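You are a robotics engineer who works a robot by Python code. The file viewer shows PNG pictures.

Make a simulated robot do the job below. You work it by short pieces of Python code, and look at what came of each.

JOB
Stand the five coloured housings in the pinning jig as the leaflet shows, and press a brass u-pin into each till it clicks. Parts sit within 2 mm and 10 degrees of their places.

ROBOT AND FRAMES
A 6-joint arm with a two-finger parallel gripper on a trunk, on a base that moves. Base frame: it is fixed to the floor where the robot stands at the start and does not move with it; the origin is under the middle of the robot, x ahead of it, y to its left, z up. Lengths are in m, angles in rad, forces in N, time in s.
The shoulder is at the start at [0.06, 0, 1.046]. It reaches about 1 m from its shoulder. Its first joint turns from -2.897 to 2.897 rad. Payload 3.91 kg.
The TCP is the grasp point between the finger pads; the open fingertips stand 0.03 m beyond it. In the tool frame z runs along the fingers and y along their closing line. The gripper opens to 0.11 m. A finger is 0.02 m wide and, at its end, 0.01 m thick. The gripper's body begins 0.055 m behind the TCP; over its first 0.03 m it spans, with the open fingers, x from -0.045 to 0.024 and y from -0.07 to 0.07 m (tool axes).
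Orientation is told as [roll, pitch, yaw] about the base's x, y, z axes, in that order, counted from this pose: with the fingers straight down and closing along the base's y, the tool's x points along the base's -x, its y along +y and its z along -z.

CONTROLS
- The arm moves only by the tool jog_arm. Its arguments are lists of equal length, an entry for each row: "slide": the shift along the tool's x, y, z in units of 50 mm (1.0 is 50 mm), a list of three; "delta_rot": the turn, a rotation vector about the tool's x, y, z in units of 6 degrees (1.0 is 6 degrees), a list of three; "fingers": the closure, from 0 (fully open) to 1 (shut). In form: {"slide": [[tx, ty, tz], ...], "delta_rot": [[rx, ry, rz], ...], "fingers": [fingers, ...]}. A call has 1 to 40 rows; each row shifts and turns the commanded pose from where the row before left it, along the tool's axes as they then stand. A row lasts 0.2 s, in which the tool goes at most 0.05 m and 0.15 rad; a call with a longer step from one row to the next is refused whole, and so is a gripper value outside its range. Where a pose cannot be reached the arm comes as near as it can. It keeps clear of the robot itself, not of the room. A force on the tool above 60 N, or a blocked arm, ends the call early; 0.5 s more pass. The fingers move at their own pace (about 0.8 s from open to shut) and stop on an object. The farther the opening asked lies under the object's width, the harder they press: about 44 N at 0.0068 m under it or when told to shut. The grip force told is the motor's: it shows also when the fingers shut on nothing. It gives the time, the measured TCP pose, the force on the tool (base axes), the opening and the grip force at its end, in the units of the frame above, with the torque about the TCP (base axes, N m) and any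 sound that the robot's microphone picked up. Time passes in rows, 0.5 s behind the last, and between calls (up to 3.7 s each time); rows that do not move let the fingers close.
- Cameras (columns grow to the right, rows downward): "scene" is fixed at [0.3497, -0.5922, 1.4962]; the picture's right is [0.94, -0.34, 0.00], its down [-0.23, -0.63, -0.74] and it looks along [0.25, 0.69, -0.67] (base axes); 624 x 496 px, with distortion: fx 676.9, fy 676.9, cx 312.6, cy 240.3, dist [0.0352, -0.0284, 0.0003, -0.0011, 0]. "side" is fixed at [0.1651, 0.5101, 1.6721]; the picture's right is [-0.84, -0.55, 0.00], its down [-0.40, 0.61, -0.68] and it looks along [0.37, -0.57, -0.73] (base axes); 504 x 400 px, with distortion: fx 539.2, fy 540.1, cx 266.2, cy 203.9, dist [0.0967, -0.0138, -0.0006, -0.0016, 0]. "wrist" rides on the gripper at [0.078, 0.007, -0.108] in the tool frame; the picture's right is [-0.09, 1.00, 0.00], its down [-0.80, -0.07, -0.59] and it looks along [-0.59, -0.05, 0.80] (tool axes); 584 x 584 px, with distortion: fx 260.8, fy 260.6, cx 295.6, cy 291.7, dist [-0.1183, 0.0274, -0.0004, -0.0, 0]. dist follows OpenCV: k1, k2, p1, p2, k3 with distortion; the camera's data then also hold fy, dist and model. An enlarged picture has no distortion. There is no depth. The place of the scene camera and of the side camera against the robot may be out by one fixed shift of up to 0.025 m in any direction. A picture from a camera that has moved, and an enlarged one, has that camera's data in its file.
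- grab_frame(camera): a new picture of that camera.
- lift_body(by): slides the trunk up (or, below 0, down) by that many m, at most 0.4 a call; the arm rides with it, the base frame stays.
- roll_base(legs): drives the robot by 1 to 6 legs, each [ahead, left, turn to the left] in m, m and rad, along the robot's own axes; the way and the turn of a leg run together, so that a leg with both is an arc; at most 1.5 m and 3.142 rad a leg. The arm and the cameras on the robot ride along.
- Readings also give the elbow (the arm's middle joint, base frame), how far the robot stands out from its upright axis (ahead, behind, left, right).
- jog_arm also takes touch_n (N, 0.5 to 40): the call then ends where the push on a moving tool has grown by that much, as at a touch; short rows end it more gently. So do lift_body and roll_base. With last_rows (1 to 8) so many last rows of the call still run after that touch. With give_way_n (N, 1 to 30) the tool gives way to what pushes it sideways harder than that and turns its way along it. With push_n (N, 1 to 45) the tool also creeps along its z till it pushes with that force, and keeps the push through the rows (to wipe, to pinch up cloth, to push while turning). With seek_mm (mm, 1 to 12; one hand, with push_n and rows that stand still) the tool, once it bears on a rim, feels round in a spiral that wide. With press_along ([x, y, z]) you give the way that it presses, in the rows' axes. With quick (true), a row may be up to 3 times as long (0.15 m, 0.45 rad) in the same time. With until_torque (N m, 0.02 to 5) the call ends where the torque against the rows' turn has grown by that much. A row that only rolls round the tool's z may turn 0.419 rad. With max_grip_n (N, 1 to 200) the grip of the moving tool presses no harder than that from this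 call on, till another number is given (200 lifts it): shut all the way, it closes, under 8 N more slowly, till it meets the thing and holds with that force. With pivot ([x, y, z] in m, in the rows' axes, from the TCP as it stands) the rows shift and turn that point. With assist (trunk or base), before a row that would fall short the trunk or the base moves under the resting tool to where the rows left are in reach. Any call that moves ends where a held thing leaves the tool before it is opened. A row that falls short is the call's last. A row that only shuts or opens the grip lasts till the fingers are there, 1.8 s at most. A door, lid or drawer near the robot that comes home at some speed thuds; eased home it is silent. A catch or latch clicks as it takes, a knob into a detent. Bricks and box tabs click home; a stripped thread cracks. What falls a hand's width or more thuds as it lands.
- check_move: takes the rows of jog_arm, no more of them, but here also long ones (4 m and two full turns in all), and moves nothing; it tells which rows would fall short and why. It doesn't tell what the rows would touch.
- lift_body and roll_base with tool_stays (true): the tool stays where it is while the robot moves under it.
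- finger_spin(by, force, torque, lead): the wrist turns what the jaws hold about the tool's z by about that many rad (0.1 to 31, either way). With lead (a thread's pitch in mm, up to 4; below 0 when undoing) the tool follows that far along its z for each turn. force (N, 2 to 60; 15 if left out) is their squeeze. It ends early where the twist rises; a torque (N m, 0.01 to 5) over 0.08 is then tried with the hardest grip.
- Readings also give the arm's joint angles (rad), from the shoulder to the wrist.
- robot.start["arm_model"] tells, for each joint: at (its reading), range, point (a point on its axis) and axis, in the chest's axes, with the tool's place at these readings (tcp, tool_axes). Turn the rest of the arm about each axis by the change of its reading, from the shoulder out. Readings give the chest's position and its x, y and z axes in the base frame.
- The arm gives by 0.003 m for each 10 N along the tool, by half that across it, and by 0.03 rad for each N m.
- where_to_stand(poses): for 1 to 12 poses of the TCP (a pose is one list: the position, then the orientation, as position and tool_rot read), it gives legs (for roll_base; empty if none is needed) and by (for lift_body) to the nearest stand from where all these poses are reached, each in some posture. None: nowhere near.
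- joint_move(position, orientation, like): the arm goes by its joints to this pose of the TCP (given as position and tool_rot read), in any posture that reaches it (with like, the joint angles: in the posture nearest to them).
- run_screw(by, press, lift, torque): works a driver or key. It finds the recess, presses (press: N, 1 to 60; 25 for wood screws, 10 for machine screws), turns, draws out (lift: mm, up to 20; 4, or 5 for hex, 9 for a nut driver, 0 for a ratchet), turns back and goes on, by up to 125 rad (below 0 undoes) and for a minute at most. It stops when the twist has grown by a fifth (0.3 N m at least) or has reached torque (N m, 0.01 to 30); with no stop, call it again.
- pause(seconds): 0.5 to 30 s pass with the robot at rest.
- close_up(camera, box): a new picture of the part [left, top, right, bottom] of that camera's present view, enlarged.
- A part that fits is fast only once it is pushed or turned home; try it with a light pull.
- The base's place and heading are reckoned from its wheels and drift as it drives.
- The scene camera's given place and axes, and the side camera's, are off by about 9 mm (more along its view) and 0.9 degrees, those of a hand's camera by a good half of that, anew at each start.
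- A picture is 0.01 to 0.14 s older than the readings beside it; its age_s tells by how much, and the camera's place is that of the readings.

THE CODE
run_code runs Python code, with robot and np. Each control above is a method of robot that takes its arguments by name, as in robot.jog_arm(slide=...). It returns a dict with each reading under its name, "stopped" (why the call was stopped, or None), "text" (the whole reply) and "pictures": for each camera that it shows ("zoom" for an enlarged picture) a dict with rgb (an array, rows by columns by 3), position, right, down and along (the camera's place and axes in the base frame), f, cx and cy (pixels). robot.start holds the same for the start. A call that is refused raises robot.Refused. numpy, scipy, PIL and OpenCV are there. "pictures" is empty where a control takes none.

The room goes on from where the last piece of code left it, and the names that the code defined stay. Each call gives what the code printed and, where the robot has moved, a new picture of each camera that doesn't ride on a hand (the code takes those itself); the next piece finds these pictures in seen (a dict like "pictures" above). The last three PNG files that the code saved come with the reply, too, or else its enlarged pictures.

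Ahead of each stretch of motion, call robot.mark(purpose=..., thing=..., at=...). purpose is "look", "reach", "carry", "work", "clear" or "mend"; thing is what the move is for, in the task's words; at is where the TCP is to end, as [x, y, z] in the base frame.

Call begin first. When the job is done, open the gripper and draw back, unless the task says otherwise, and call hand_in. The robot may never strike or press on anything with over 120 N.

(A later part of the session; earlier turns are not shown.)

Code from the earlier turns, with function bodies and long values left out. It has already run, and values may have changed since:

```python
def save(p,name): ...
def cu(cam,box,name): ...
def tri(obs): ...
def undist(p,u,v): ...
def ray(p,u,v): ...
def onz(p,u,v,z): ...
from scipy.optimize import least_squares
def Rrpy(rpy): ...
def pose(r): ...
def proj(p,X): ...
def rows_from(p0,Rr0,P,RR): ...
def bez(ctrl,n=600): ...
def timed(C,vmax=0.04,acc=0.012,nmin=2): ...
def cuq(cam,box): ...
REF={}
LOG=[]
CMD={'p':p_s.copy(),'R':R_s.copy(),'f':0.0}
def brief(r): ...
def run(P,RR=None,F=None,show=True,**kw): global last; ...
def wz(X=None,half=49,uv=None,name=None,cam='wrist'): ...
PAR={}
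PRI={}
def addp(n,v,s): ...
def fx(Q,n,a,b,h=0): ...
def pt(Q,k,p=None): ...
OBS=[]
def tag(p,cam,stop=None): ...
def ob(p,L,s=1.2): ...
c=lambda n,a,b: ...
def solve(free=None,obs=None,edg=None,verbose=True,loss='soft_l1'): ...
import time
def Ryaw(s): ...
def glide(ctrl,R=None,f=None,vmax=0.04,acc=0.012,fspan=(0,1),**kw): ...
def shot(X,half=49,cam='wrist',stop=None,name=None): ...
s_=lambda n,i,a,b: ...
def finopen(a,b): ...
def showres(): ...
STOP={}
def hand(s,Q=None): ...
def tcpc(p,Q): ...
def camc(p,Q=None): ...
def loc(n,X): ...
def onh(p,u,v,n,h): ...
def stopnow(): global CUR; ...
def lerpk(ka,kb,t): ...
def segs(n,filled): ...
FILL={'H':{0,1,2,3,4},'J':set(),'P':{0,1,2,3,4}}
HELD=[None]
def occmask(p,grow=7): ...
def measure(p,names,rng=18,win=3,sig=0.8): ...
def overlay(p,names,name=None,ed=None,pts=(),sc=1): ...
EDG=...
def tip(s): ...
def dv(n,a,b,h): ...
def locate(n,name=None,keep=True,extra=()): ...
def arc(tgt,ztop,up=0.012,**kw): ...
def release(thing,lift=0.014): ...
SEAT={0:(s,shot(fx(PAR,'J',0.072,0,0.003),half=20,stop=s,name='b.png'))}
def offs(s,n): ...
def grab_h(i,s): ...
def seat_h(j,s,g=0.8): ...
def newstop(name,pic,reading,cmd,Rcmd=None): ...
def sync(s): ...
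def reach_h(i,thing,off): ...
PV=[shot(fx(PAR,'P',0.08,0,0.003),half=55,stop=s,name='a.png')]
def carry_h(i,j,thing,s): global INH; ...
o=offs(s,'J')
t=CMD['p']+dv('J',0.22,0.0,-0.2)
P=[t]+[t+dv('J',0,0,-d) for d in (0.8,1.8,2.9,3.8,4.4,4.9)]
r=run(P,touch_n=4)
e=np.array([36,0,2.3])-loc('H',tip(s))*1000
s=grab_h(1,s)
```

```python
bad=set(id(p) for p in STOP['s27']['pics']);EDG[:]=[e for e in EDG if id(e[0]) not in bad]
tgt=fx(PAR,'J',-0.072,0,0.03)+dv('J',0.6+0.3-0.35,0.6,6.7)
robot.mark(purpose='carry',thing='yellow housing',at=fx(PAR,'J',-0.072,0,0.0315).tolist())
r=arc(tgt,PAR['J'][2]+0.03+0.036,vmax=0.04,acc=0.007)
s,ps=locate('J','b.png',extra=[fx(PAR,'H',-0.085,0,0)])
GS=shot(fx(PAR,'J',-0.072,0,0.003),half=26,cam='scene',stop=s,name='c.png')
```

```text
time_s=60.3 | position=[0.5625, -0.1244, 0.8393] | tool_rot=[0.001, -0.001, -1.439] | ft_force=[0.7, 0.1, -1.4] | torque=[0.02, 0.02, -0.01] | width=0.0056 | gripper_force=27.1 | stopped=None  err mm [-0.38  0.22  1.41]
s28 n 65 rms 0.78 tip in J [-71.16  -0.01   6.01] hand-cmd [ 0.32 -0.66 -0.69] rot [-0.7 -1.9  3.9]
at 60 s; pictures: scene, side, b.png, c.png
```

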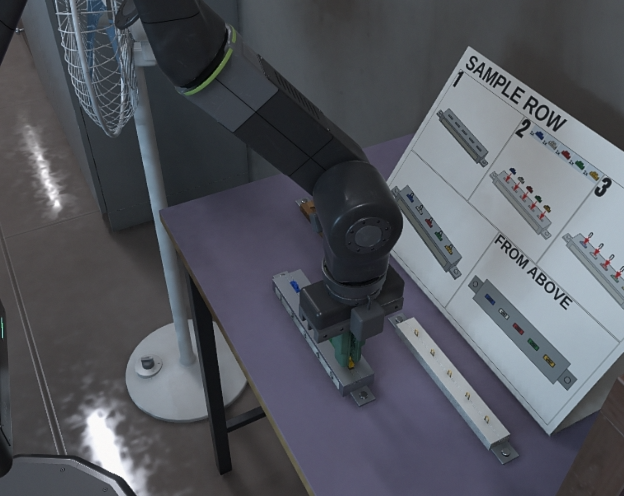

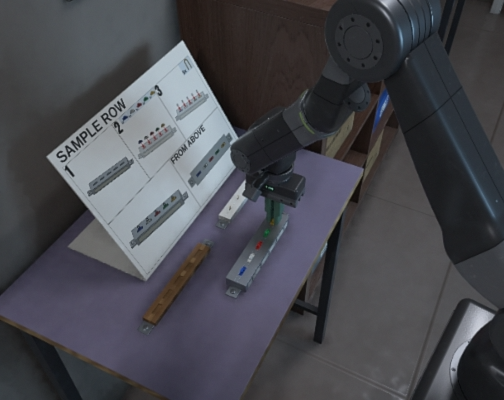

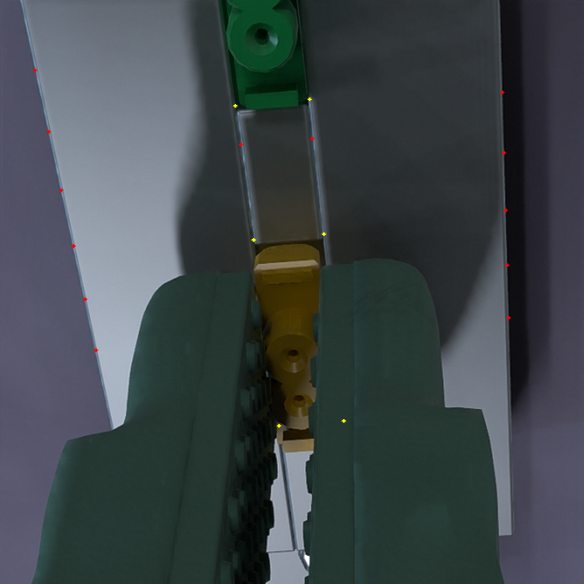

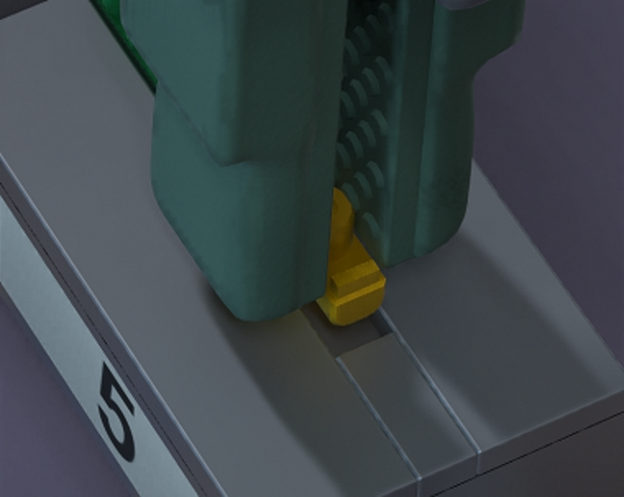

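```python
o=offs(s,'J')
t=CMD['p']+dv('J',-0.9,0.0,-0.4)
P=[t]+[t+dv('J',0,0,-d) for d in (0.8,1.9,3.1,4.1,4.8,5.3)]
r=run(P,touch_n=4)
s,ps=locate('J','a.png',extra=[fx(PAR,'H',-0.08,0,0)])
GS=shot(fx(PAR,'J',-0.072,0,0.003),half=26,cam='scene',stop=s,name='c.png')
```

```text
time_s=62.3 | position=[0.5637, -0.1244, 0.8324] | tool_rot=[0.001, 0.001, -1.439] | ft_force=[-1.4, 0.5, 0.6] | torque=[-0.02, 0.04, -0.01] | width=0.0056 | gripper_force=27.4 | stopped=None  err mm [0.71 1.11 0.21]
s29 n 64 rms 0.69 tip in J [-72.02   0.33   0.67] hand-cmd [ 0.32 -0.3  -0.33] rot [ 0.4 -0.9  3.9]
at 62 s; pictures: scene, side, a.png, c.png
```

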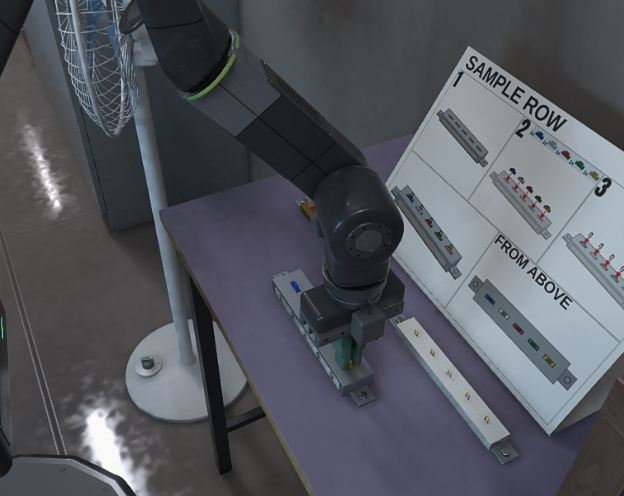

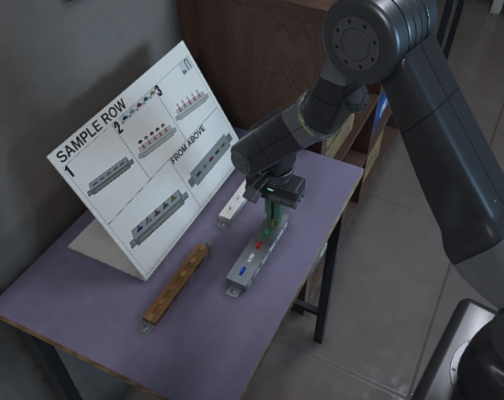

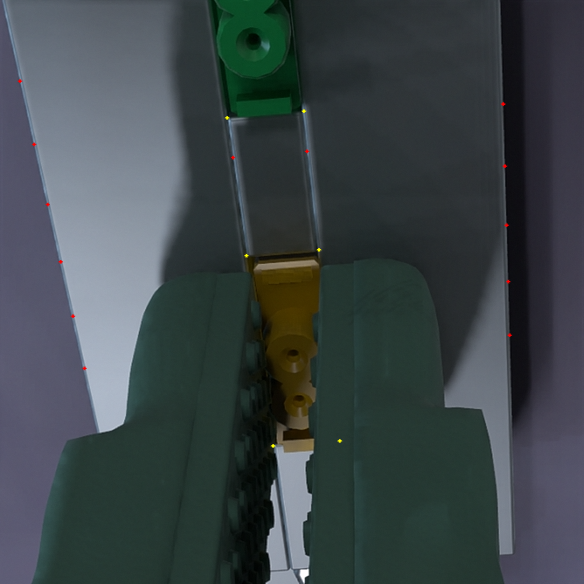

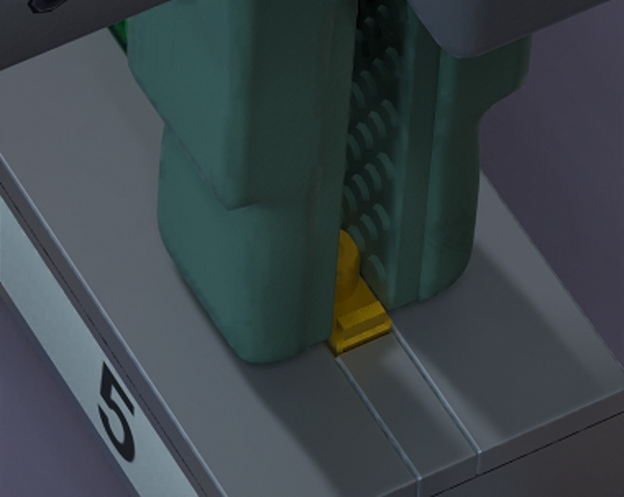

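```python
release('yellow housing');FILL['J'].add(4)
s,ps=locate('J',None,extra=[fx(PAR,'H',-0.08,0,0)])
SEAT[4]=(s,shot(fx(PAR,'J',-0.072,0,0.003),half=20,stop=s,name='c.png'))
PV.append(shot(fx(PAR,'P',0.06,0,0.003),half=65,stop=s,name='a.png'))
PZ=shot(fx(PAR,'P',0.072,0,0.004),half=16,stop=s,name='b.png')
```

```text
time_s=63.9 | position=[0.5633, -0.1237, 0.8465] | tool_rot=[-0.001, 0.001, -1.439] | ft_force=[-0.7, -0.1, -0.1] | torque=[0.0, -0.03, 0.0] | width=0.0173 | gripper_force=0.0 | stopped=None  err mm [0.31 1.81 0.31]
s30 n 77 rms 0.86 tip in J [-71.49   0.82  14.35] hand-cmd [ 0.84  0.26 -0.65] rot [0.4 1.5 5.9]
at 64 s; pictures: scene, side, c.png, a.png, b.png
```

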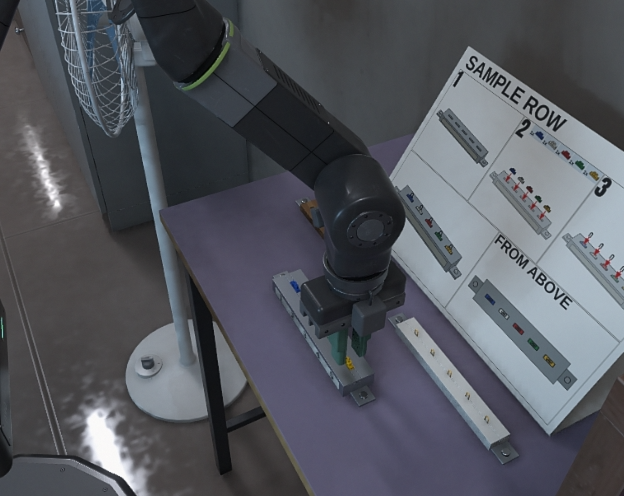

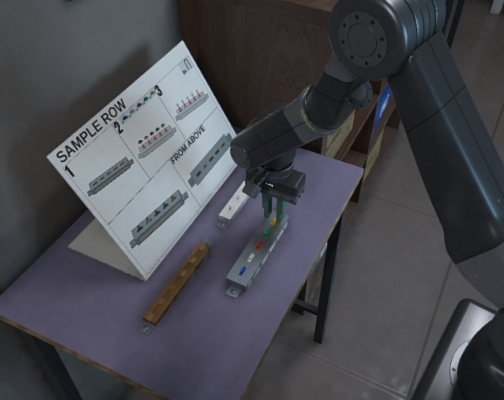

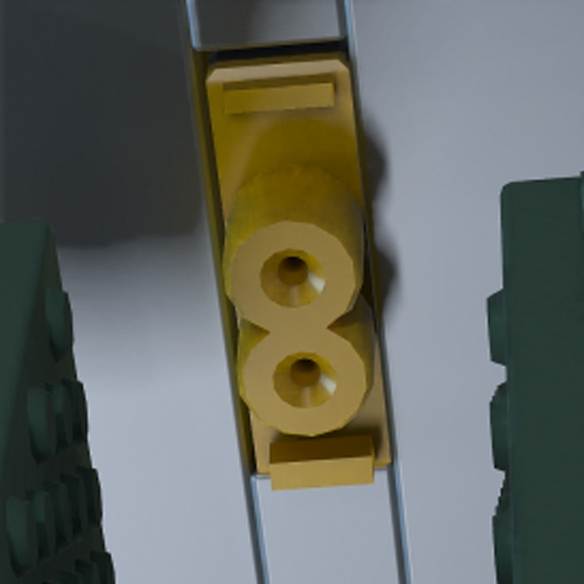

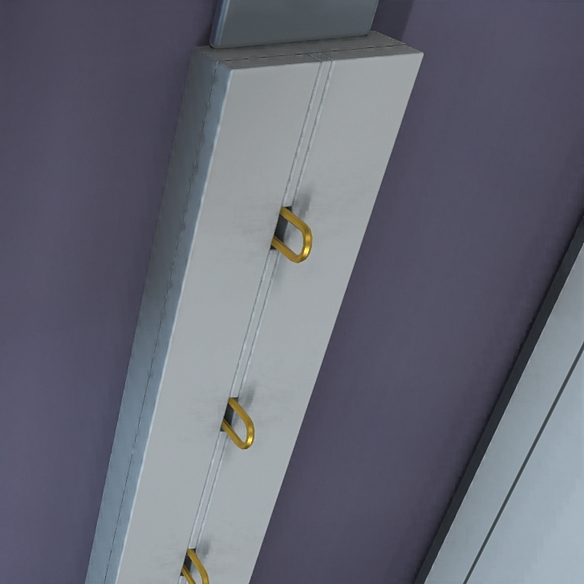

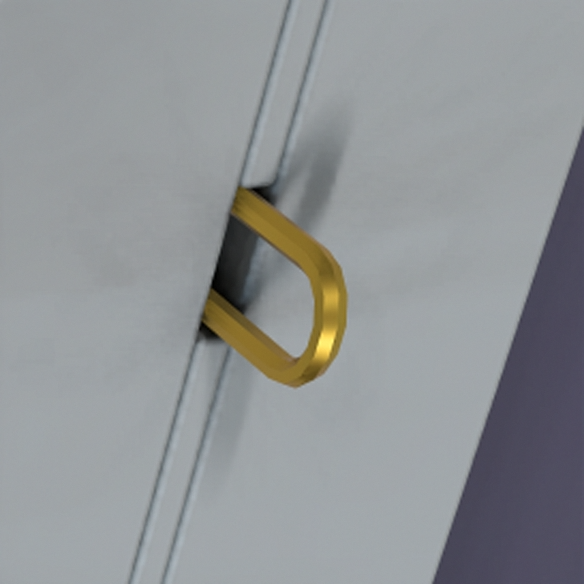

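```python
L1=cu('scene',[428,225,462,259],'a.png')
PVs=PV[2]
ob(PVs,[(c('P',1,-1),231,69),(c('P',1,1),423,53),(s_('P',0,1,-1),282,206.5),(s_('P',0,1,1),292,205.5),(s_('P',0,-1,-1),270,249.5),(s_('P',1,1,-1),229,397.5),(s_('P',1,1,1),238,397),(s_('P',1,-1,-1),220,431)],1)
ob(PV[0],[(c('P',1,-1),205,195),(c('P',1,1),387,182)],1)
ob(PZ,[(s_('P',0,1,-1),240,185),(s_('P',0,1,1),279,183),(s_('P',0,-1,-1),197,340)],3)
addp('hJ',0.0056,0.001)
for j in range(5): addp('oJ%d'%j,[0,0,0],[.0003,.0003,.02])
def holeJ(j,a):
    def f(Q,p):
        o=Q['oJ%d'%j];return fx(Q,'J',(2-j)*Q['pitch'][0]+a*Q['hole'][0]+o[0],o[1]-a*Q['hole'][0]*o[2],Q['hJ'][0])
    return ('fn',f)
for j,(h1,h2) in enumerate([((283,265),(295,370)),((282.5,273),(295,377)),((281,266),(293,370)),((292,271),(304,375)),((293,277),(305,380))]):
    ob(SEAT[j][1],[(holeJ(j,1),*h1),(holeJ(j,-1),*h2)],1.2)
for j,cs in enumerate([((193,48),(348,37),(252,476),(394,467)),((192,51),(347,40),(252,476),(394,467)),((192,49),(347,38),(252,478),(393,467)),((194,50),(349,38),(252,477),(394,468)),((193,51),(349,39),(253,476),(395,468))]):
    ob(SEAT[j][1],[(s_('J',j,a,b),*uv) for (a,b),uv in zip([(1,-1),(1,1),(-1,-1),(-1,1)],cs)],2.5)
addp('pitch',.036,.00003)
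def bigsolve(iters=5):
    stops=[n for n in PAR if n in STOP];glob=[n for n in PAR if n not in STOP]
    def res(Q,own=False):
        R=[];O=[];cc={}
        def gc(p):
            if id(p) not in cc: cc[id(p)]=camc(p,Q)
            return cc[id(p)]
        for p,L in OBS:
            uv=proj(gc(p),[pt(Q,l[0],p) for l in L]);a=np.array([l[1:] for l in L]);R.append(((uv-a[:,:2])/a[:,2:]).ravel());O+= [p.get('stop')]*len(R[-1])
        for p,ka,kb,E,s in EDG:
            a,b=proj(gc(p),[pt(Q,ka,p),pt(Q,kb,p)]);n=np.array([a[1]-b[1],b[0]-a[0]]);n/=np.linalg.norm(n);R.append((E-a)@n/s);O+=[p.get('stop')]*len(R[-1])
        return (np.concatenate(R),np.array(O,object)) if own else np.concatenate(R)
    names=glob+stops;ix=dict(zip(names,np.cumsum([0]+[len(PAR[n]) for n in names])));N=sum(len(PAR[n]) for n in names)
    r0,O=res(PAR,True);J=np.zeros((len(r0),N));h=1e-6
    for n in glob:
        for k in range(len(PAR[n])):
            Q=dict(PAR);Q[n]=PAR[n].copy();Q[n][k]+=h;J[:,ix[n]+k]=(res(Q)-r0)/h
    for k in range(6):
        Q=dict(PAR)
        for n in stops: Q[n]=PAR[n].copy();Q[n][k]+=h
        d=(res(Q)-r0)/h
        for n in stops: m=O==n;J[m,ix[n]+k]=d[m]
    mu=np.concatenate([PRI[n][0] for n in names]);sg=np.concatenate([PRI[n][1] for n in names])
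    for it in range(iters):
        r0=res(PAR);w=1/(1+(r0/2)**2);x=np.concatenate([PAR[n] for n in names])
        A=J.T@(J*w[:,None])+np.diag(sg**-2.);dx=-np.linalg.solve(A,J.T@(w*r0)+(x-mu)/sg**2)
        for n in names: PAR[n]=PAR[n]+dx[ix[n]:ix[n]+len(PAR[n])]
    sd=np.sqrt(np.diag(np.linalg.inv(A)));print('rms',np.sqrt(np.mean(res(PAR)**2)),len(r0))
    for n in glob:
        if not n.startswith('oH'): print(n,np.round(PAR[n]*1000,2),'+-',np.round(sd[ix[n]:ix[n]+len(PAR[n])]*1000,2))
t0=time.time();bigsolve();print(time.time()-t0)
```

```text
rms 0.5252059468841546 3803
c_wrist [ 6.22  0.85  3.06 -3.67 -3.39 -2.72] +- [0.12 0.22 0.29 0.54 0.74 0.66]
c_scene [-11.6   10.66  10.63  -9.5    9.47  -4.4 ] +- [0.83 0.85 0.72 0.84 0.87 0.92]
c_side [ -6.86  11.05   1.29  -0.01   4.73 -15.14] +- [1.38 1.37 0.8  1.21 1.23 0.86]
J [553.13 -54.62 801.52 129.12] +- [0.08 0.12 0.34 0.62]
H [639.29  97.86 791.12 129.45] +- [0.09 0.12 0.34 0.63]
P [ 675.34 -179.78  793.15  128.48] +- [0.21 0.2  0.41 1.49]
dJ [99.93 21.99 11.05  3.54] +- [0.06 0.02 0.02 0.01]
dH [98.06 13.99 11.5   3.68] +- [0.05 0.01 0.01 0.01]
dP [97.9  13.82  3.72  0.8 ] +- [0.11 0.07 0.06 0.06]
pitch [36.02] +- [0.02]
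fin [ 9.6   0.86 29.98] +- [0.09 0.04 0.3 ]
hole [2.64 6.47] +- [0.02 0.12]
wopen [110.24] +- [0.27]
hJ [5.68] +- [0.25]
oJ0 [ 0.22 -0.11 -2.66] +- [ 0.14  0.05 11.78]
oJ1 [-0.16 -0.15 -5.02] +- [ 0.14  0.05 11.8 ]
oJ2 [ 0.21 -0.15 -2.23] +- [ 0.14  0.05 11.75]
oJ3 [-0.05  0.31 -1.56] +- [ 0.14  0.05 11.77]
oJ4 [-0.3   0.34 -2.3 ] +- [ 0.14  0.05 11.77]
3.104302167892456
at 64 s; pictures: a.png
```

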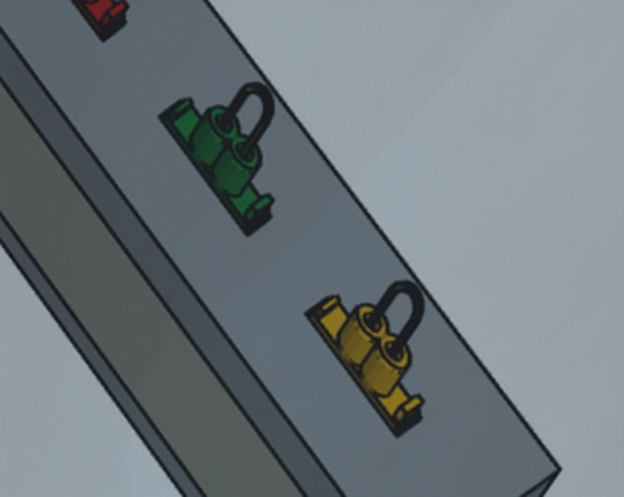

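```python
def onb(p,u,v,n,b=0):
    o,d=ray(camc(p),u,v);o_=loc(n,o);d_=loc(n,o+d)-o_;return (o_+d_*(b-o_[1])/d_[1])*1000
for uv in [(240,201),(310,255),(331,305),(321,355),(296,372),(212,310)]: print(onb(PZ,*uv,'P'))
def pinline(n=60,leg=0.02,r=0.00263):
    th=np.linspace(0,np.pi,n);d=np.linspace(leg,0,n)
    return np.r_[np.c_[np.full(n,r),-r-d],np.c_[r*np.cos(th),r*np.sin(th)-r],np.c_[np.full(n,-r),-r-d[::-1]]]
def brass(p):
    im=p['rgb'].astype(float);return np.clip(((im[...,0]+im[...,1])/2-im[...,2])/(im.max(2)+25)-0.08,0,0.25)*4*(im[...,0]>im[...,1]*0.98)
from scipy.spatial import cKDTree
for i in range(5):
    pics=[p for p in [REF['sc_p1'],REF['sc_p2'],REF['sd_p1'],REF['sd_p2'],PV[2],PV[1],PV[0]]]
    data=[]
    for p in pics:
        q=camc(p);uv=proj(q,fx(PAR,'P',(2-i)*.036,0,0.004))[0];H,W=p['rgb'].shape[:2]
        if not(30<uv[0]<W-30 and 30<uv[1]<H-30): continue
        m=brass(p)>0.5;yy,xx=np.nonzero(m);k=np.hypot(xx-uv[0],yy-uv[1])<40
        if k.sum()>30: data.append((q,np.c_[xx[k],yy[k]]))
    L=pinline(200,0.008)
    def f(x):
        X=np.array([fx(PAR,'P',(2-i)*.036+x[0]/1000+l[0],x[1]/1000+x[3]*l[1],x[2]/1000+l[1]) for l in L])
        return np.concatenate([cKDTree(proj(q,X)).query(E)[0] for q,E in data]+[[x[3]*100]])
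    S=least_squares(f,[0,0,9,0],diff_step=1e-3,x_scale=[1,1,1,.1]);print(i,len(data),S.x,np.sqrt(np.mean(S.fun**2)))
```

```text
[74.6005  0.     -0.9892]
[74.6507  0.      5.6096]
[73.3977  0.      8.2377]
[71.2048  0.      8.596 ]
[69.7564  0.      7.1263]
[69.3845  0.     -0.8084]
0 6 [-0.0049 -0.1042  8.8433 -0.009 ] 2.4021214287441297
1 5 [-0.0829 -0.0142  8.7467 -0.0079] 2.0767915679923337
2 3 [-0.2951 -0.1078  9.0657 -0.0068] 1.5734721520619042
3 3 [-0.3294 -0.0654  9.1602 -0.0096] 1.6063995413816432
4 2 [-0.3553 -0.0366  9.1824 -0.0131] 1.7920094206191035
at 64 s; pictures: none, as the robot has not moved
```

```python
Pok=True;XG=5.0;HG=3.3
def reach_p(i,off):
    tgt=fx(PAR,'P',(2-i)*0.036,0,0.03)+dv('P',-XG-off[0],-off[1],HG-off[2])
    robot.mark(purpose='reach',thing='brass u-pin',at=tgt.tolist())
    p=CMD['p'];zt=PAR['J'][2]+0.03+0.028;zt=max(zt,p[2]+0.004);a=p.copy();a[2]=zt;b=tgt.copy();b[2]=zt
    return glide([a,b,tgt+[0,0,0.016],tgt],vmax=0.035,acc=0.007)
reach_p(0,(0.5,-0.3,0.2))
s,ps=locate('P','a.png',extra=[fx(PAR,'J',-0.04,0,0),fx(PAR,'H',-0.09,0,0)])
GS=shot(fx(PAR,'P',0.072,0,0.005),half=26,cam='scene',stop=s,name='b.png')
```

```text
time_s=66.0 | position=[0.6662, -0.1137, 0.8263] | tool_rot=[-0.001, 0.001, -1.439] | ft_force=[0.3, 0.6, 0.5] | torque=[-0.01, 0.02, 0.04] | width=0.0173 | gripper_force=0.0 | stopped=None  err mm [-0.92  0.09  0.05]
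s31 n 94 rms 0.73 tip in P [66.72  0.28  2.92] hand-cmd [ 0.2   0.09 -0.18] rot [0.3 3.7 2.3]
at 66 s; pictures: scene, side, a.png, b.png
```

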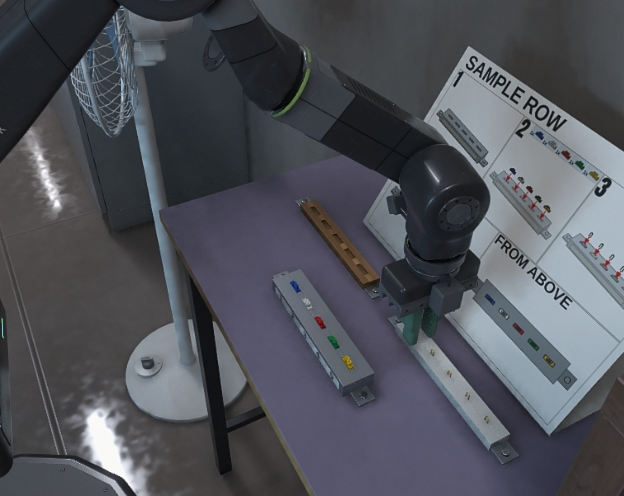

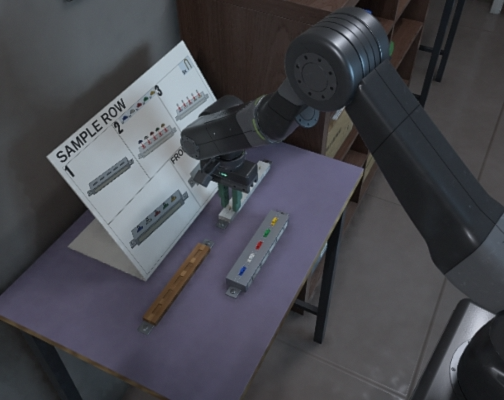

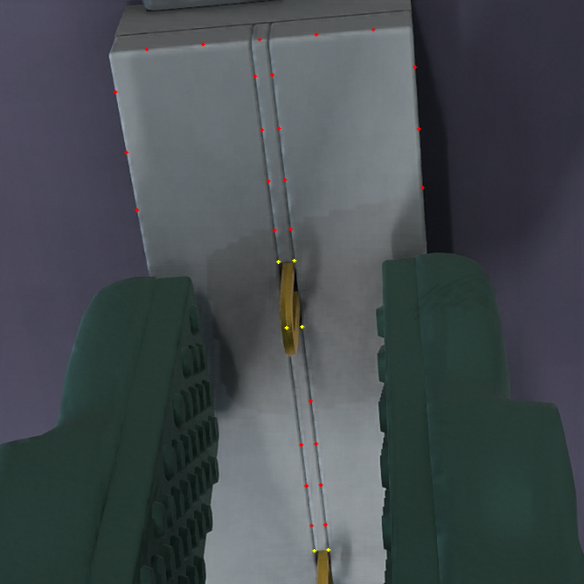

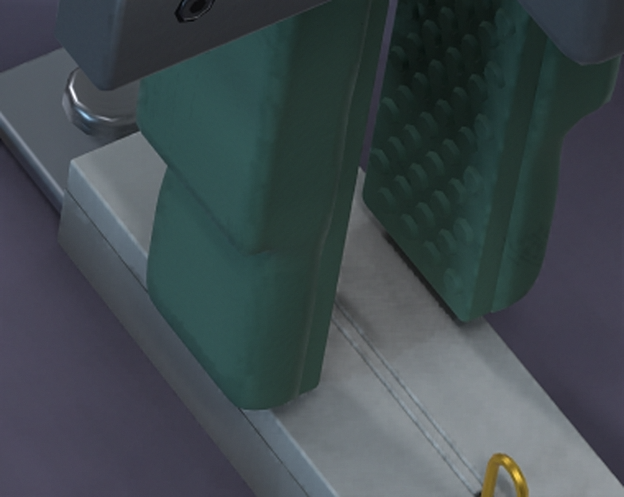

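```python
t=CMD['p']+dv('P',0,-0.12,0.0)
r=run([t,t,t],F=[0.92,1,1],max_grip_n=45)
HELD[0]='p'
s,ps=locate('P','a.png',extra=[fx(PAR,'J',-0.04,0,0),fx(PAR,'H',-0.09,0,0)])
GZ=shot(tip(s)+dv('P',6,0,-2),half=18,stop=s,name='b.png')
```

```text
time_s=67.2 | position=[0.6665, -0.1139, 0.8259] | tool_rot=[-0.003, -0.001, -1.439] | ft_force=[-2.2, 0.3, 1.0] | torque=[0.03, 0.12, 0.04] | width=0.0004 | gripper_force=43.8 | stopped=None  err mm [-0.5  -0.1  -0.35]
s32 n 79 rms 0.81 tip in P [66.53  0.39  2.57] hand-cmd [ 0.01  0.43 -0.53] rot [-0.   7.3  1.6]
at 67 s; pictures: scene, side, a.png, b.png
```

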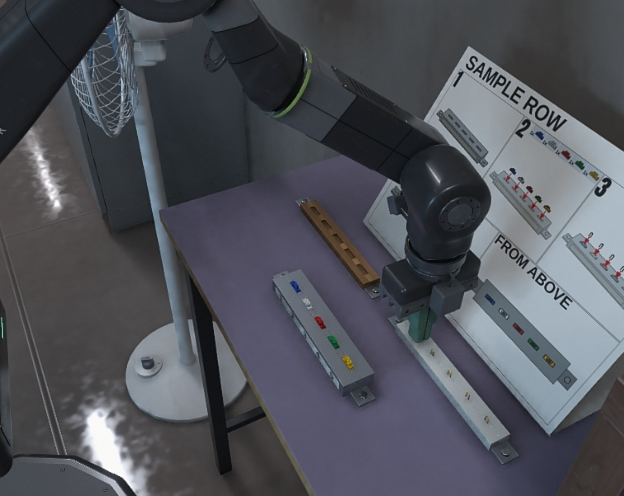

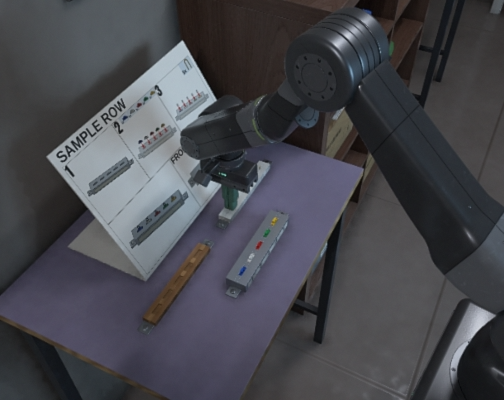

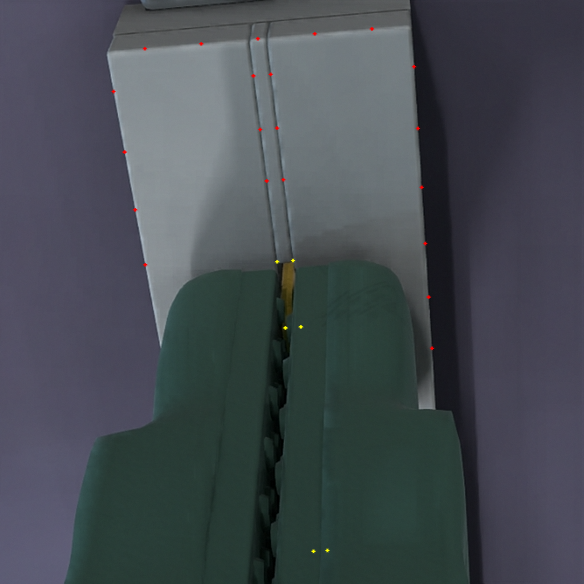

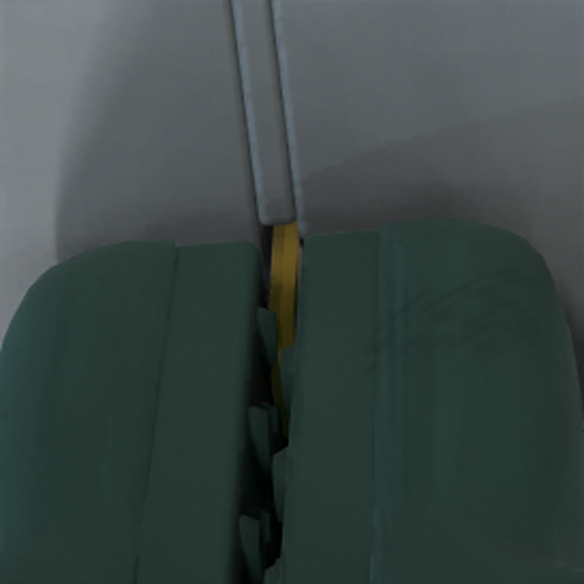

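```python
def carry_p(j,db,h,xg,off):
    o=PAR['oJ%d'%j]*1000
    tgt=fx(PAR,'J',(2-j)*0.036,0,0.03)+dv('J',o[0]-xg-off[0],o[1]-off[1],h-off[2])
    robot.mark(purpose='carry',thing='brass u-pin',at=tgt.tolist())
    p=CMD['p'];p1=p+dv('P',0,db,1.0);p2=p1+[0,0,0.012];zt=PAR['J'][2]+0.03+0.046
    a=p2.copy();a[2]=zt;b=tgt.copy();b[2]=zt
    C=np.r_[bez([p,p1],20)[:-1],bez([p1,p2],60)[:-1],bez([p2,p2+[0,0,0.015],a,b,tgt+[0,0,0.012],tgt])]
    s_=np.r_[0,np.cumsum(np.linalg.norm(np.diff(C,axis=0),axis=1))];L=s_[-1];n=5
    while True:
        k=np.arange(n);v=np.minimum(np.minimum(0.035,0.0012+0.0016*k**1.6),0.007*(k[::-1]+0.5))
        if v.sum()>=L:break
        n+=1
    u=np.cumsum(v)/v.sum();P=np.c_[[np.interp(u*L,s_,C[:,i]) for i in range(3)]].T
    return run(P)
carry_p(0,-0.3,22,5.4,(0,-0.6,0));FILL['P'].discard(0)
s,ps=locate('J','a.png',extra=[fx(PAR,'H',-0.04,0,0)])
GS=shot(fx(PAR,'J',0.072,0,0.012),half=20,cam='scene',stop=s,name='b.png')
GD=shot(fx(PAR,'J',0.072,0,0.012),half=16,cam='side',stop=s,name='c.png')
```

```text
time_s=70.3 | position=[0.5461, 0.0128, 0.8527] | tool_rot=[-0.003, -0.001, -1.439] | ft_force=[0.0, 0.0, 0.5] | torque=[0.03, 0.0, 0.02] | width=0.0004 | gripper_force=44.2 | stopped=None  err mm [ 1.09  1.09 -0.82]
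s33 n 110 rms 0.55 tip in J [67.31  1.33 21.98] hand-cmd [ 0.51  0.92 -0.02] rot [-0.9  2.7  1.2]
at 70 s; pictures: scene, side, a.png, b.png, c.png
```

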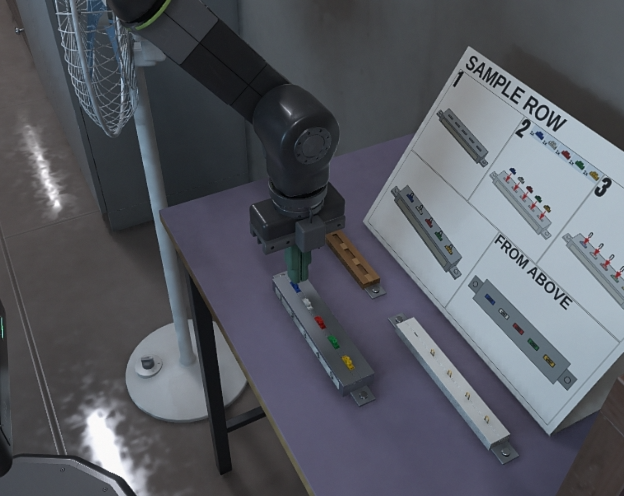

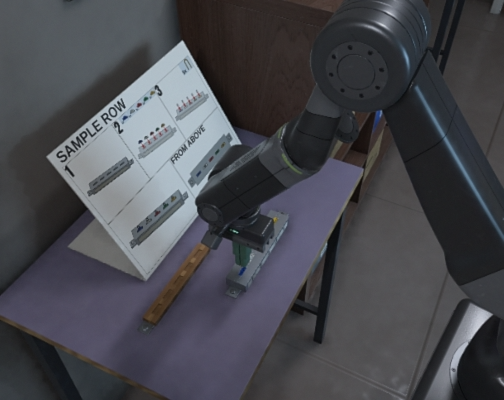

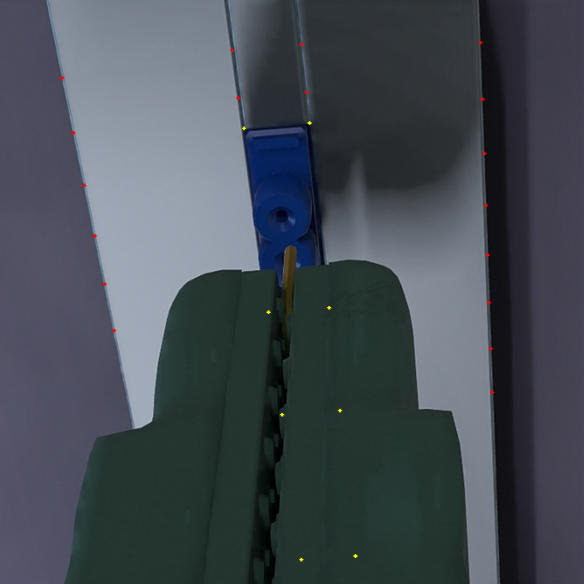

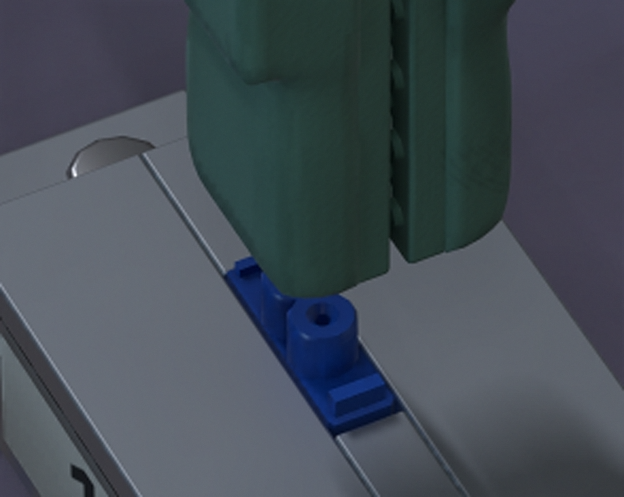

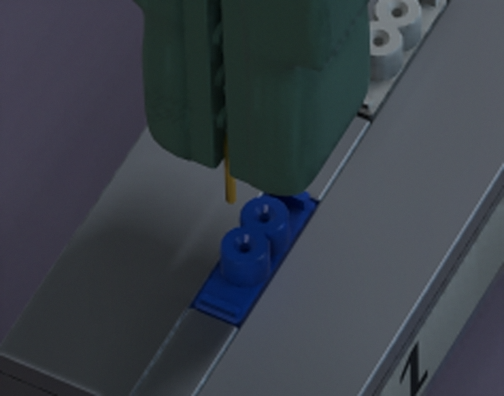

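```python
GZ=shot(tip(s)+dv('J',8,0,-10),half=14,stop=s,name='a.png')
def toolray(p,u,v):
    T,R=hand(p['stop']);o,d=ray(camc(p),u,v);return R.T@(o-T)*1000,R.T@d
def at(p,u,v,ax,val):
    o,d=toolray(p,u,v);return o+d*(val-o[ax])/d[ax]
print('wrist tip',[at(ps[0],290,248,2,z) for z in (34,36,38,40)])
print('side tip',at(GD,231,201,1,0),[at(GD,231,201,2,z) for z in (34,36,38,40)])
print(proj(camc(GD),[pt(PAR,holeJ(0,a)) for a in (1,-1)]),proj(camc(GD),[pt(PAR,('fin',1,b),GD) for b in (1,-1)]))
print(proj(camc(ps[0]),[pt(PAR,holeJ(0,a)) for a in (1,-1)]),proj(camc(ps[0]),[pt(PAR,('fin',1,b),GD) for b in (1,-1)]))
print(proj(camc(GZ),[pt(PAR,holeJ(0,a)) for a in (1,-1)]))
GD2=shot(fx(PAR,'J',0.072,0,0.012),half=8,cam='side',stop=s,name='b.png')
print(proj(camc(GD2),[pt(PAR,holeJ(0,a)) for a in (1,-1)]))
```

```text
wrist tip [array([ 9.8619,  0.2107, 34.    ]), array([ 8.9271,  0.0345, 36.    ]), array([ 7.9924, -0.1417, 38.    ]), array([ 7.0577, -0.3178, 40.    ])]
side tip [ 7.8267  0.     37.7754] [array([10.2514, -1.3906, 34.    ]), array([ 8.967 , -0.6539, 36.    ]), array([ 7.6825,  0.0827, 38.    ]), array([ 6.398 ,  0.8194, 40.    ])]
[[243.0928 244.192 ]
 [262.8668 213.868 ]] [[215.2749 170.6709]
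 [230.4036 176.876 ]]
[[281.7237 218.5903]
 [287.0577 263.4147]] [[297.5033 267.6854]
 [275.9202 269.3898]]
[[266.7478 244.2426]
 [279.3269 349.9522]]
[[243.0928 244.792 ]
 [262.8668 214.468 ]]
at 70 s; pictures: a.png, b.png
```

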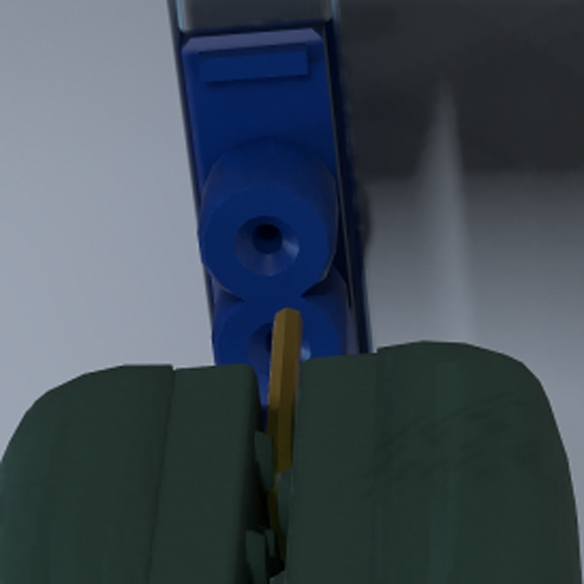

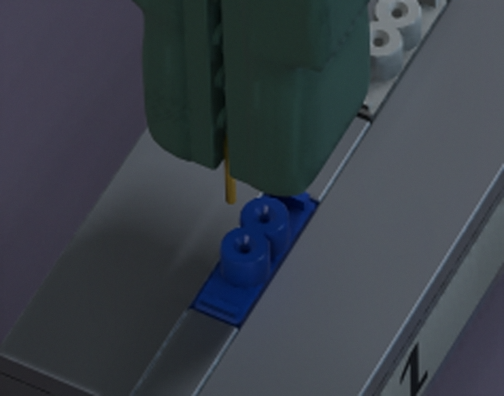

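```python
PIN=np.array([8.0,-0.12,38.0])
def pinerr(j,s):
    T,R=hand(s);return (loc('J',T+R@PIN/1000)-loc('J',pt(PAR,holeJ(j,1))))*1000
def lookp(j,hh=0.008):
    global GZ,GD
    s,ps=locate('J',None,extra=[fx(PAR,'H',-0.04-0.012*j,0,0),fx(PAR,'P',0.09,0,0)])
    GZ=shot(pt(PAR,holeJ(j,1))+dv('J',1,0,0),half=14,stop=s,name='a.png')
    GD=shot(fx(PAR,'J',(2-j)*.036,0,hh),half=16,cam='side',stop=s,name='b.png')
    T,R=hand(s)
    print('pin-hole',pinerr(j,s),'hole px',proj(camc(GZ),pt(PAR,holeJ(j,1)))[0],'tip px',proj(camc(GZ),T+R@PIN/1000)[0])
    return s
t=CMD['p']+dv('J',-0.1,-1.3,-7.2)
r=glide([t+[0,0,0.003],t],vmax=0.004,acc=0.002)
s=lookp(0)
```

```text
time_s=71.5 | position=[0.5439, 0.0135, 0.8469] | tool_rot=[-0.001, -0.001, -1.441] | ft_force=[-0.3, -0.1, 0.0] | torque=[0.01, -0.03, -0.01] | width=0.0004 | gripper_force=43.9 | stopped=None  err mm [0.17 2.05 0.58]
s34 n 114 rms 0.48 tip in J [67.94  0.11 15.34] hand-cmd [1.23 1.   0.54] rot [-0.9  2.7  0.6]
pin-hole [1.0321 0.0691 1.6564] hole px [294.8993 314.7981] tip px [292.44   309.6006]
at 72 s; pictures: scene, side, a.png, b.png
```

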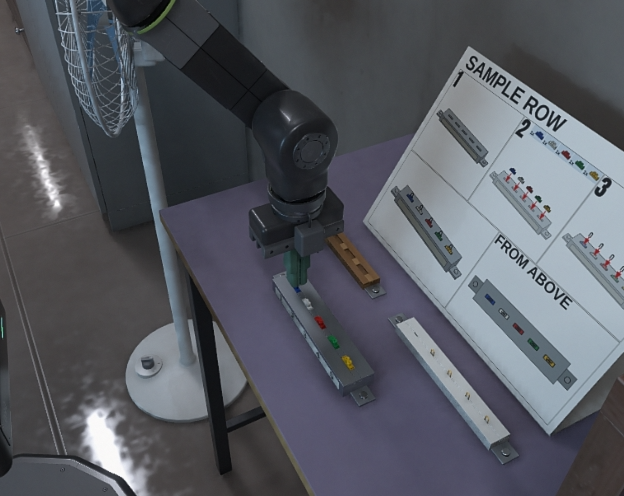

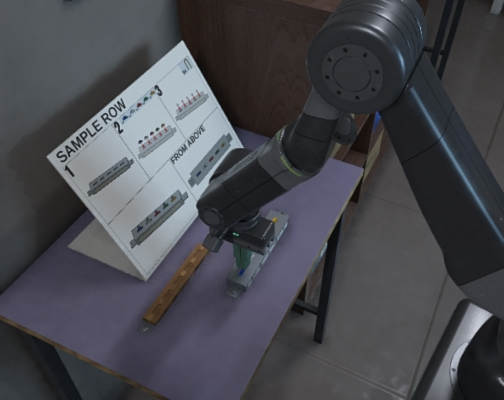

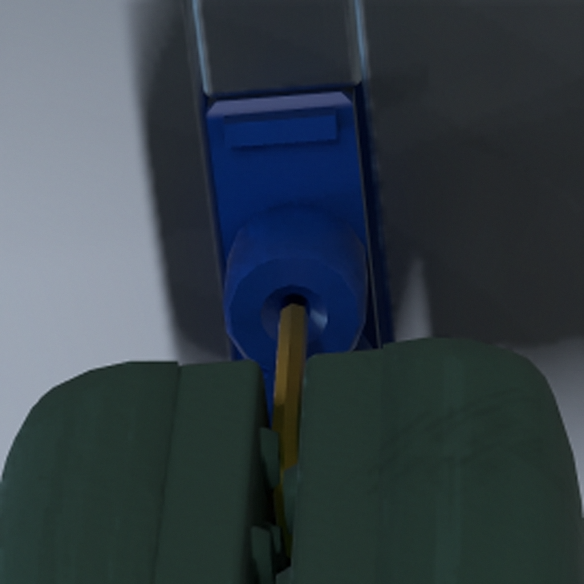

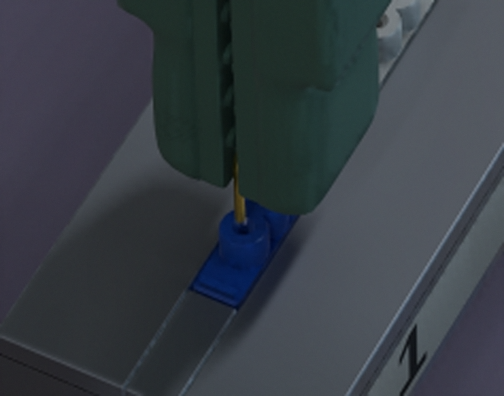

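```python
prev=None
for k in STOP:
    S_=STOP[k]
    if S_.get('cmd') is None or 'pics' not in S_: continue
    m=[rr for cm,rr in LOG if np.allclose(rr['position'],S_['Tr'])]
    T=hand(k)[0];cm=S_['cmd']
    if prev is not None:
        print(k,m[-1]['time_s'],'dcmd',np.round((loc('J',cm)-loc('J',prev))*1000,2),'off',np.round((loc('J',tip(k))-loc('J',cm)+[0,0,.03])*1000,2),'read',np.round((loc('J',S_['T'])-loc('J',cm))*1000,1),m[-1]['joint angles'])
    prev=cm
save(GZ,'a.png')
```

```text
s3 12.7 dcmd [ -31.33 -105.13   15.5 ] off [-1.06 -1.54  0.11] read [-1.  -1.5  0.4] [-0.169, 0.874, 0.0, 1.609, 0.0, 0.661, 1.611]
s4 13.2 dcmd [ 0.39  0.86 -1.  ] off [-0.49 -1.22  0.52] read [-0.5 -0.4  0.5] [-0.171, 0.878, 0.0, 1.604, 0.0, 0.663, 1.613]
s5 13.2 dcmd [0. 0. 0.] off [-0.48 -0.52  0.49] read [-0.5 -0.4  0.5] [-0.171, 0.878, 0.0, 1.604, 0.0, 0.663, 1.613]
s6 15.4 dcmd [-0.45 -0.25 -5.9 ] off [-0.97 -1.59  1.14] read [-0.9 -0.4  0.5] [-0.169, 0.888, 0.0, 1.606, 0.0, 0.651, 1.609]
s7 17.1 dcmd [ 0.   0.  14.5] off [-1.09 -1.37  0.73] read [-1.1 -1.1  0.5] [-0.171, 0.857, 0.0, 1.611, -0.007, 0.67, 1.618]
s8 19.3 dcmd [ -4.59 104.49 -23.07] off [-0.17 -1.53  0.16] read [ 0.1 -1.2  0.2] [-0.157, 1.042, 0.0, 1.255, -0.005, 0.841, 1.602]
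s9 21.2 dcmd [-0.13  0.76  0.13] off [-0.52 -1.6   0.55] read [-0.1 -0.7  0.3] [-0.155, 1.042, 0.0, 1.25, 0.0, 0.846, 1.604]
s10 23.6 dcmd [ -31.74 -104.89   14.98] off [-0.4  -1.09  0.25] read [-0.5 -0.9  0.3] [-0.096, 0.881, 0.0, 1.592, 0.0, 0.667, 1.545]
s11 25.5 dcmd [-0.34 -0.42 -5.87] off [-0.28 -0.96  0.83] read [-0.3 -1.   0.5] [-0.096, 0.892, 0.0, 1.593, 0.0, 0.654, 1.543]
s12 27.0 dcmd [ 0.  0. 14.] off [-0.59 -0.98  0.77] read [-0.9 -0.6  0.8] [-0.094, 0.864, 0.0, 1.593, 0.0, 0.684, 1.543]
s13 29.9 dcmd [176.21 105.5  -23.24] off [ 0.21 -0.53  0.72] read [ 0.1 -0.8  0.4] [-0.398, 1.054, 0.0, 1.223, 0.0, 0.864, 1.848]
s14 31.8 dcmd [-0.25 -1.02 -0.23] off [ 0.67 -0.72  1.58] read [ 0.8 -1.3  2.2] [-0.398, 1.052, 0.0, 1.227, 0.005, 0.86, 1.843]
s15 34.7 dcmd [-211.94 -104.54   15.25] off [-0.5  -0.72  0.59] read [-0.2 -1.4  0.7] [-0.023, 0.888, 0.0, 1.573, -0.003, 0.675, 1.466]
s16 36.1 dcmd [ 0.28 -0.33 -6.07] off [-0.07 -0.51  4.83] read [-0.5 -0.6  4.7] [-0.024, 0.892, 0.0, 1.573, -0.003, 0.672, 1.468]
s17 38.0 dcmd [-0.35 -0.2  -0.02] off [-0.51 -0.25  2.66] read [-0.4 -0.2  2.9] [-0.023, 0.897, 0.0, 1.573, -0.005, 0.667, 1.468]
s18 39.3 dcmd [ 0.  -0.3  0.1] off [-0.52 -0.53  0.76] read [-0.3 -0.4  0.7] [-0.023, 0.901, 0.0, 1.574, -0.005, 0.661, 1.466]
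s19 40.8 dcmd [ 0.  0. 14.] off [-0.63 -0.3   0.34] read [-0.6 -0.6  0.1] [-0.023, 0.873, 0.0, 1.573, -0.003, 0.691, 1.466]
s20 43.4 dcmd [140.06 105.61 -23.13] off [-0.07 -0.21  0.41] read [-0.1 -0.3  0.6] [-0.278, 1.042, 0.0, 1.253, 0.002, 0.841, 1.717]
s21 45.6 dcmd [-0.02 -0.6   0.  ] off [ 0.08 -0.59  0.14] read [ 0.  -1.3  0.1] [-0.279, 1.042, 0.0, 1.253, 0.0, 0.846, 1.719]
s22 48.5 dcmd [-175.45 -104.92   15.07] off [-0.57 -1.05  0.48] read [-1.2 -1.5 -0.1] [0.049, 0.902, 0.0, 1.539, 0.0, 0.702, 1.393]
s23 48.8 dcmd [ 0.03  0.35 -1.  ] off [-0.67 -0.76  0.81] read [-0.8 -1.   0.9] [0.049, 0.904, 0.0, 1.536, 0.0, 0.702, 1.391]
s24 50.5 dcmd [ 0.22  0.   -5.1 ] off [-0.1  -1.    0.74] read [-0.4 -1.3  0.3] [0.047, 0.915, 0.0, 1.538, 0.0, 0.689, 1.393]
s25 52.2 dcmd [ 0.  0. 14.] off [-0.26 -0.71 -0.03] read [-0.7 -0.9 -0. ] [0.049, 0.888, 0.0, 1.538, 0.0, 0.719, 1.393]
s26 55.1 dcmd [211.02 104.76 -22.97] off [ 1.07 -0.54  0.32] read [ 0.8 -0.8  0.5] [-0.34, 1.047, 0.0, 1.243, 0.0, 0.855, 1.782]
s27 57.2 dcmd [-0.65  0.06  0.1 ] off [0.23 0.4  0.2 ] read [0.2 0.4 0.2] [-0.339, 1.044, 0.0, 1.246, -0.003, 0.848, 1.782]
s28 60.3 dcmd [-246.05 -104.95   14.68] off [ 0.29 -0.57  0.45] read [ 0.3 -0.9  0.9] [0.115, 0.916, 0.0, 1.503, -0.002, 0.717, 1.326]
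s29 62.3 dcmd [-0.9 -0.  -5.7] off [ 0.33 -0.25  0.7 ] read [ 0.3 -0.2  1. ] [0.119, 0.929, 0.0, 1.499, -0.002, 0.712, 1.323]
s30 63.9 dcmd [ 0.  0. 14.] off [0.53 0.23 0.4 ] read [1.1 0.  0.8] [0.117, 0.902, 0.0, 1.497, 0.0, 0.74, 1.325]
s31 66.0 dcmd [ -1.78 104.77 -19.94] off [ 0.22 -0.02 -0.18] read [-0.3 -0.7 -0.1] [0.079, 1.084, 0.0, 1.14, 0.0, 0.916, 1.363]
s32 67.2 dcmd [ 0.   -0.12  0.  ] off [ 0.03  0.21 -0.53] read [-0.5  0.1 -0.2] [0.079, 1.087, 0.0, 1.134, 0.0, 0.923, 1.361]
s33 70.3 dcmd [ 140.18 -104.81   27.27] off [ 0.49  0.84 -0.02] read [ 0.5  1.  -0.2] [-0.161, 0.846, 0.0, 1.602, 0.0, 0.695, 1.6]
s34 71.5 dcmd [-0.1 -1.3 -7.2] off [1.22 0.92 0.54] read [1.2 0.6 0.5] [-0.162, 0.86, 0.0, 1.606, 0.0, 0.677, 1.602]
at 72 s; pictures: a.png
```

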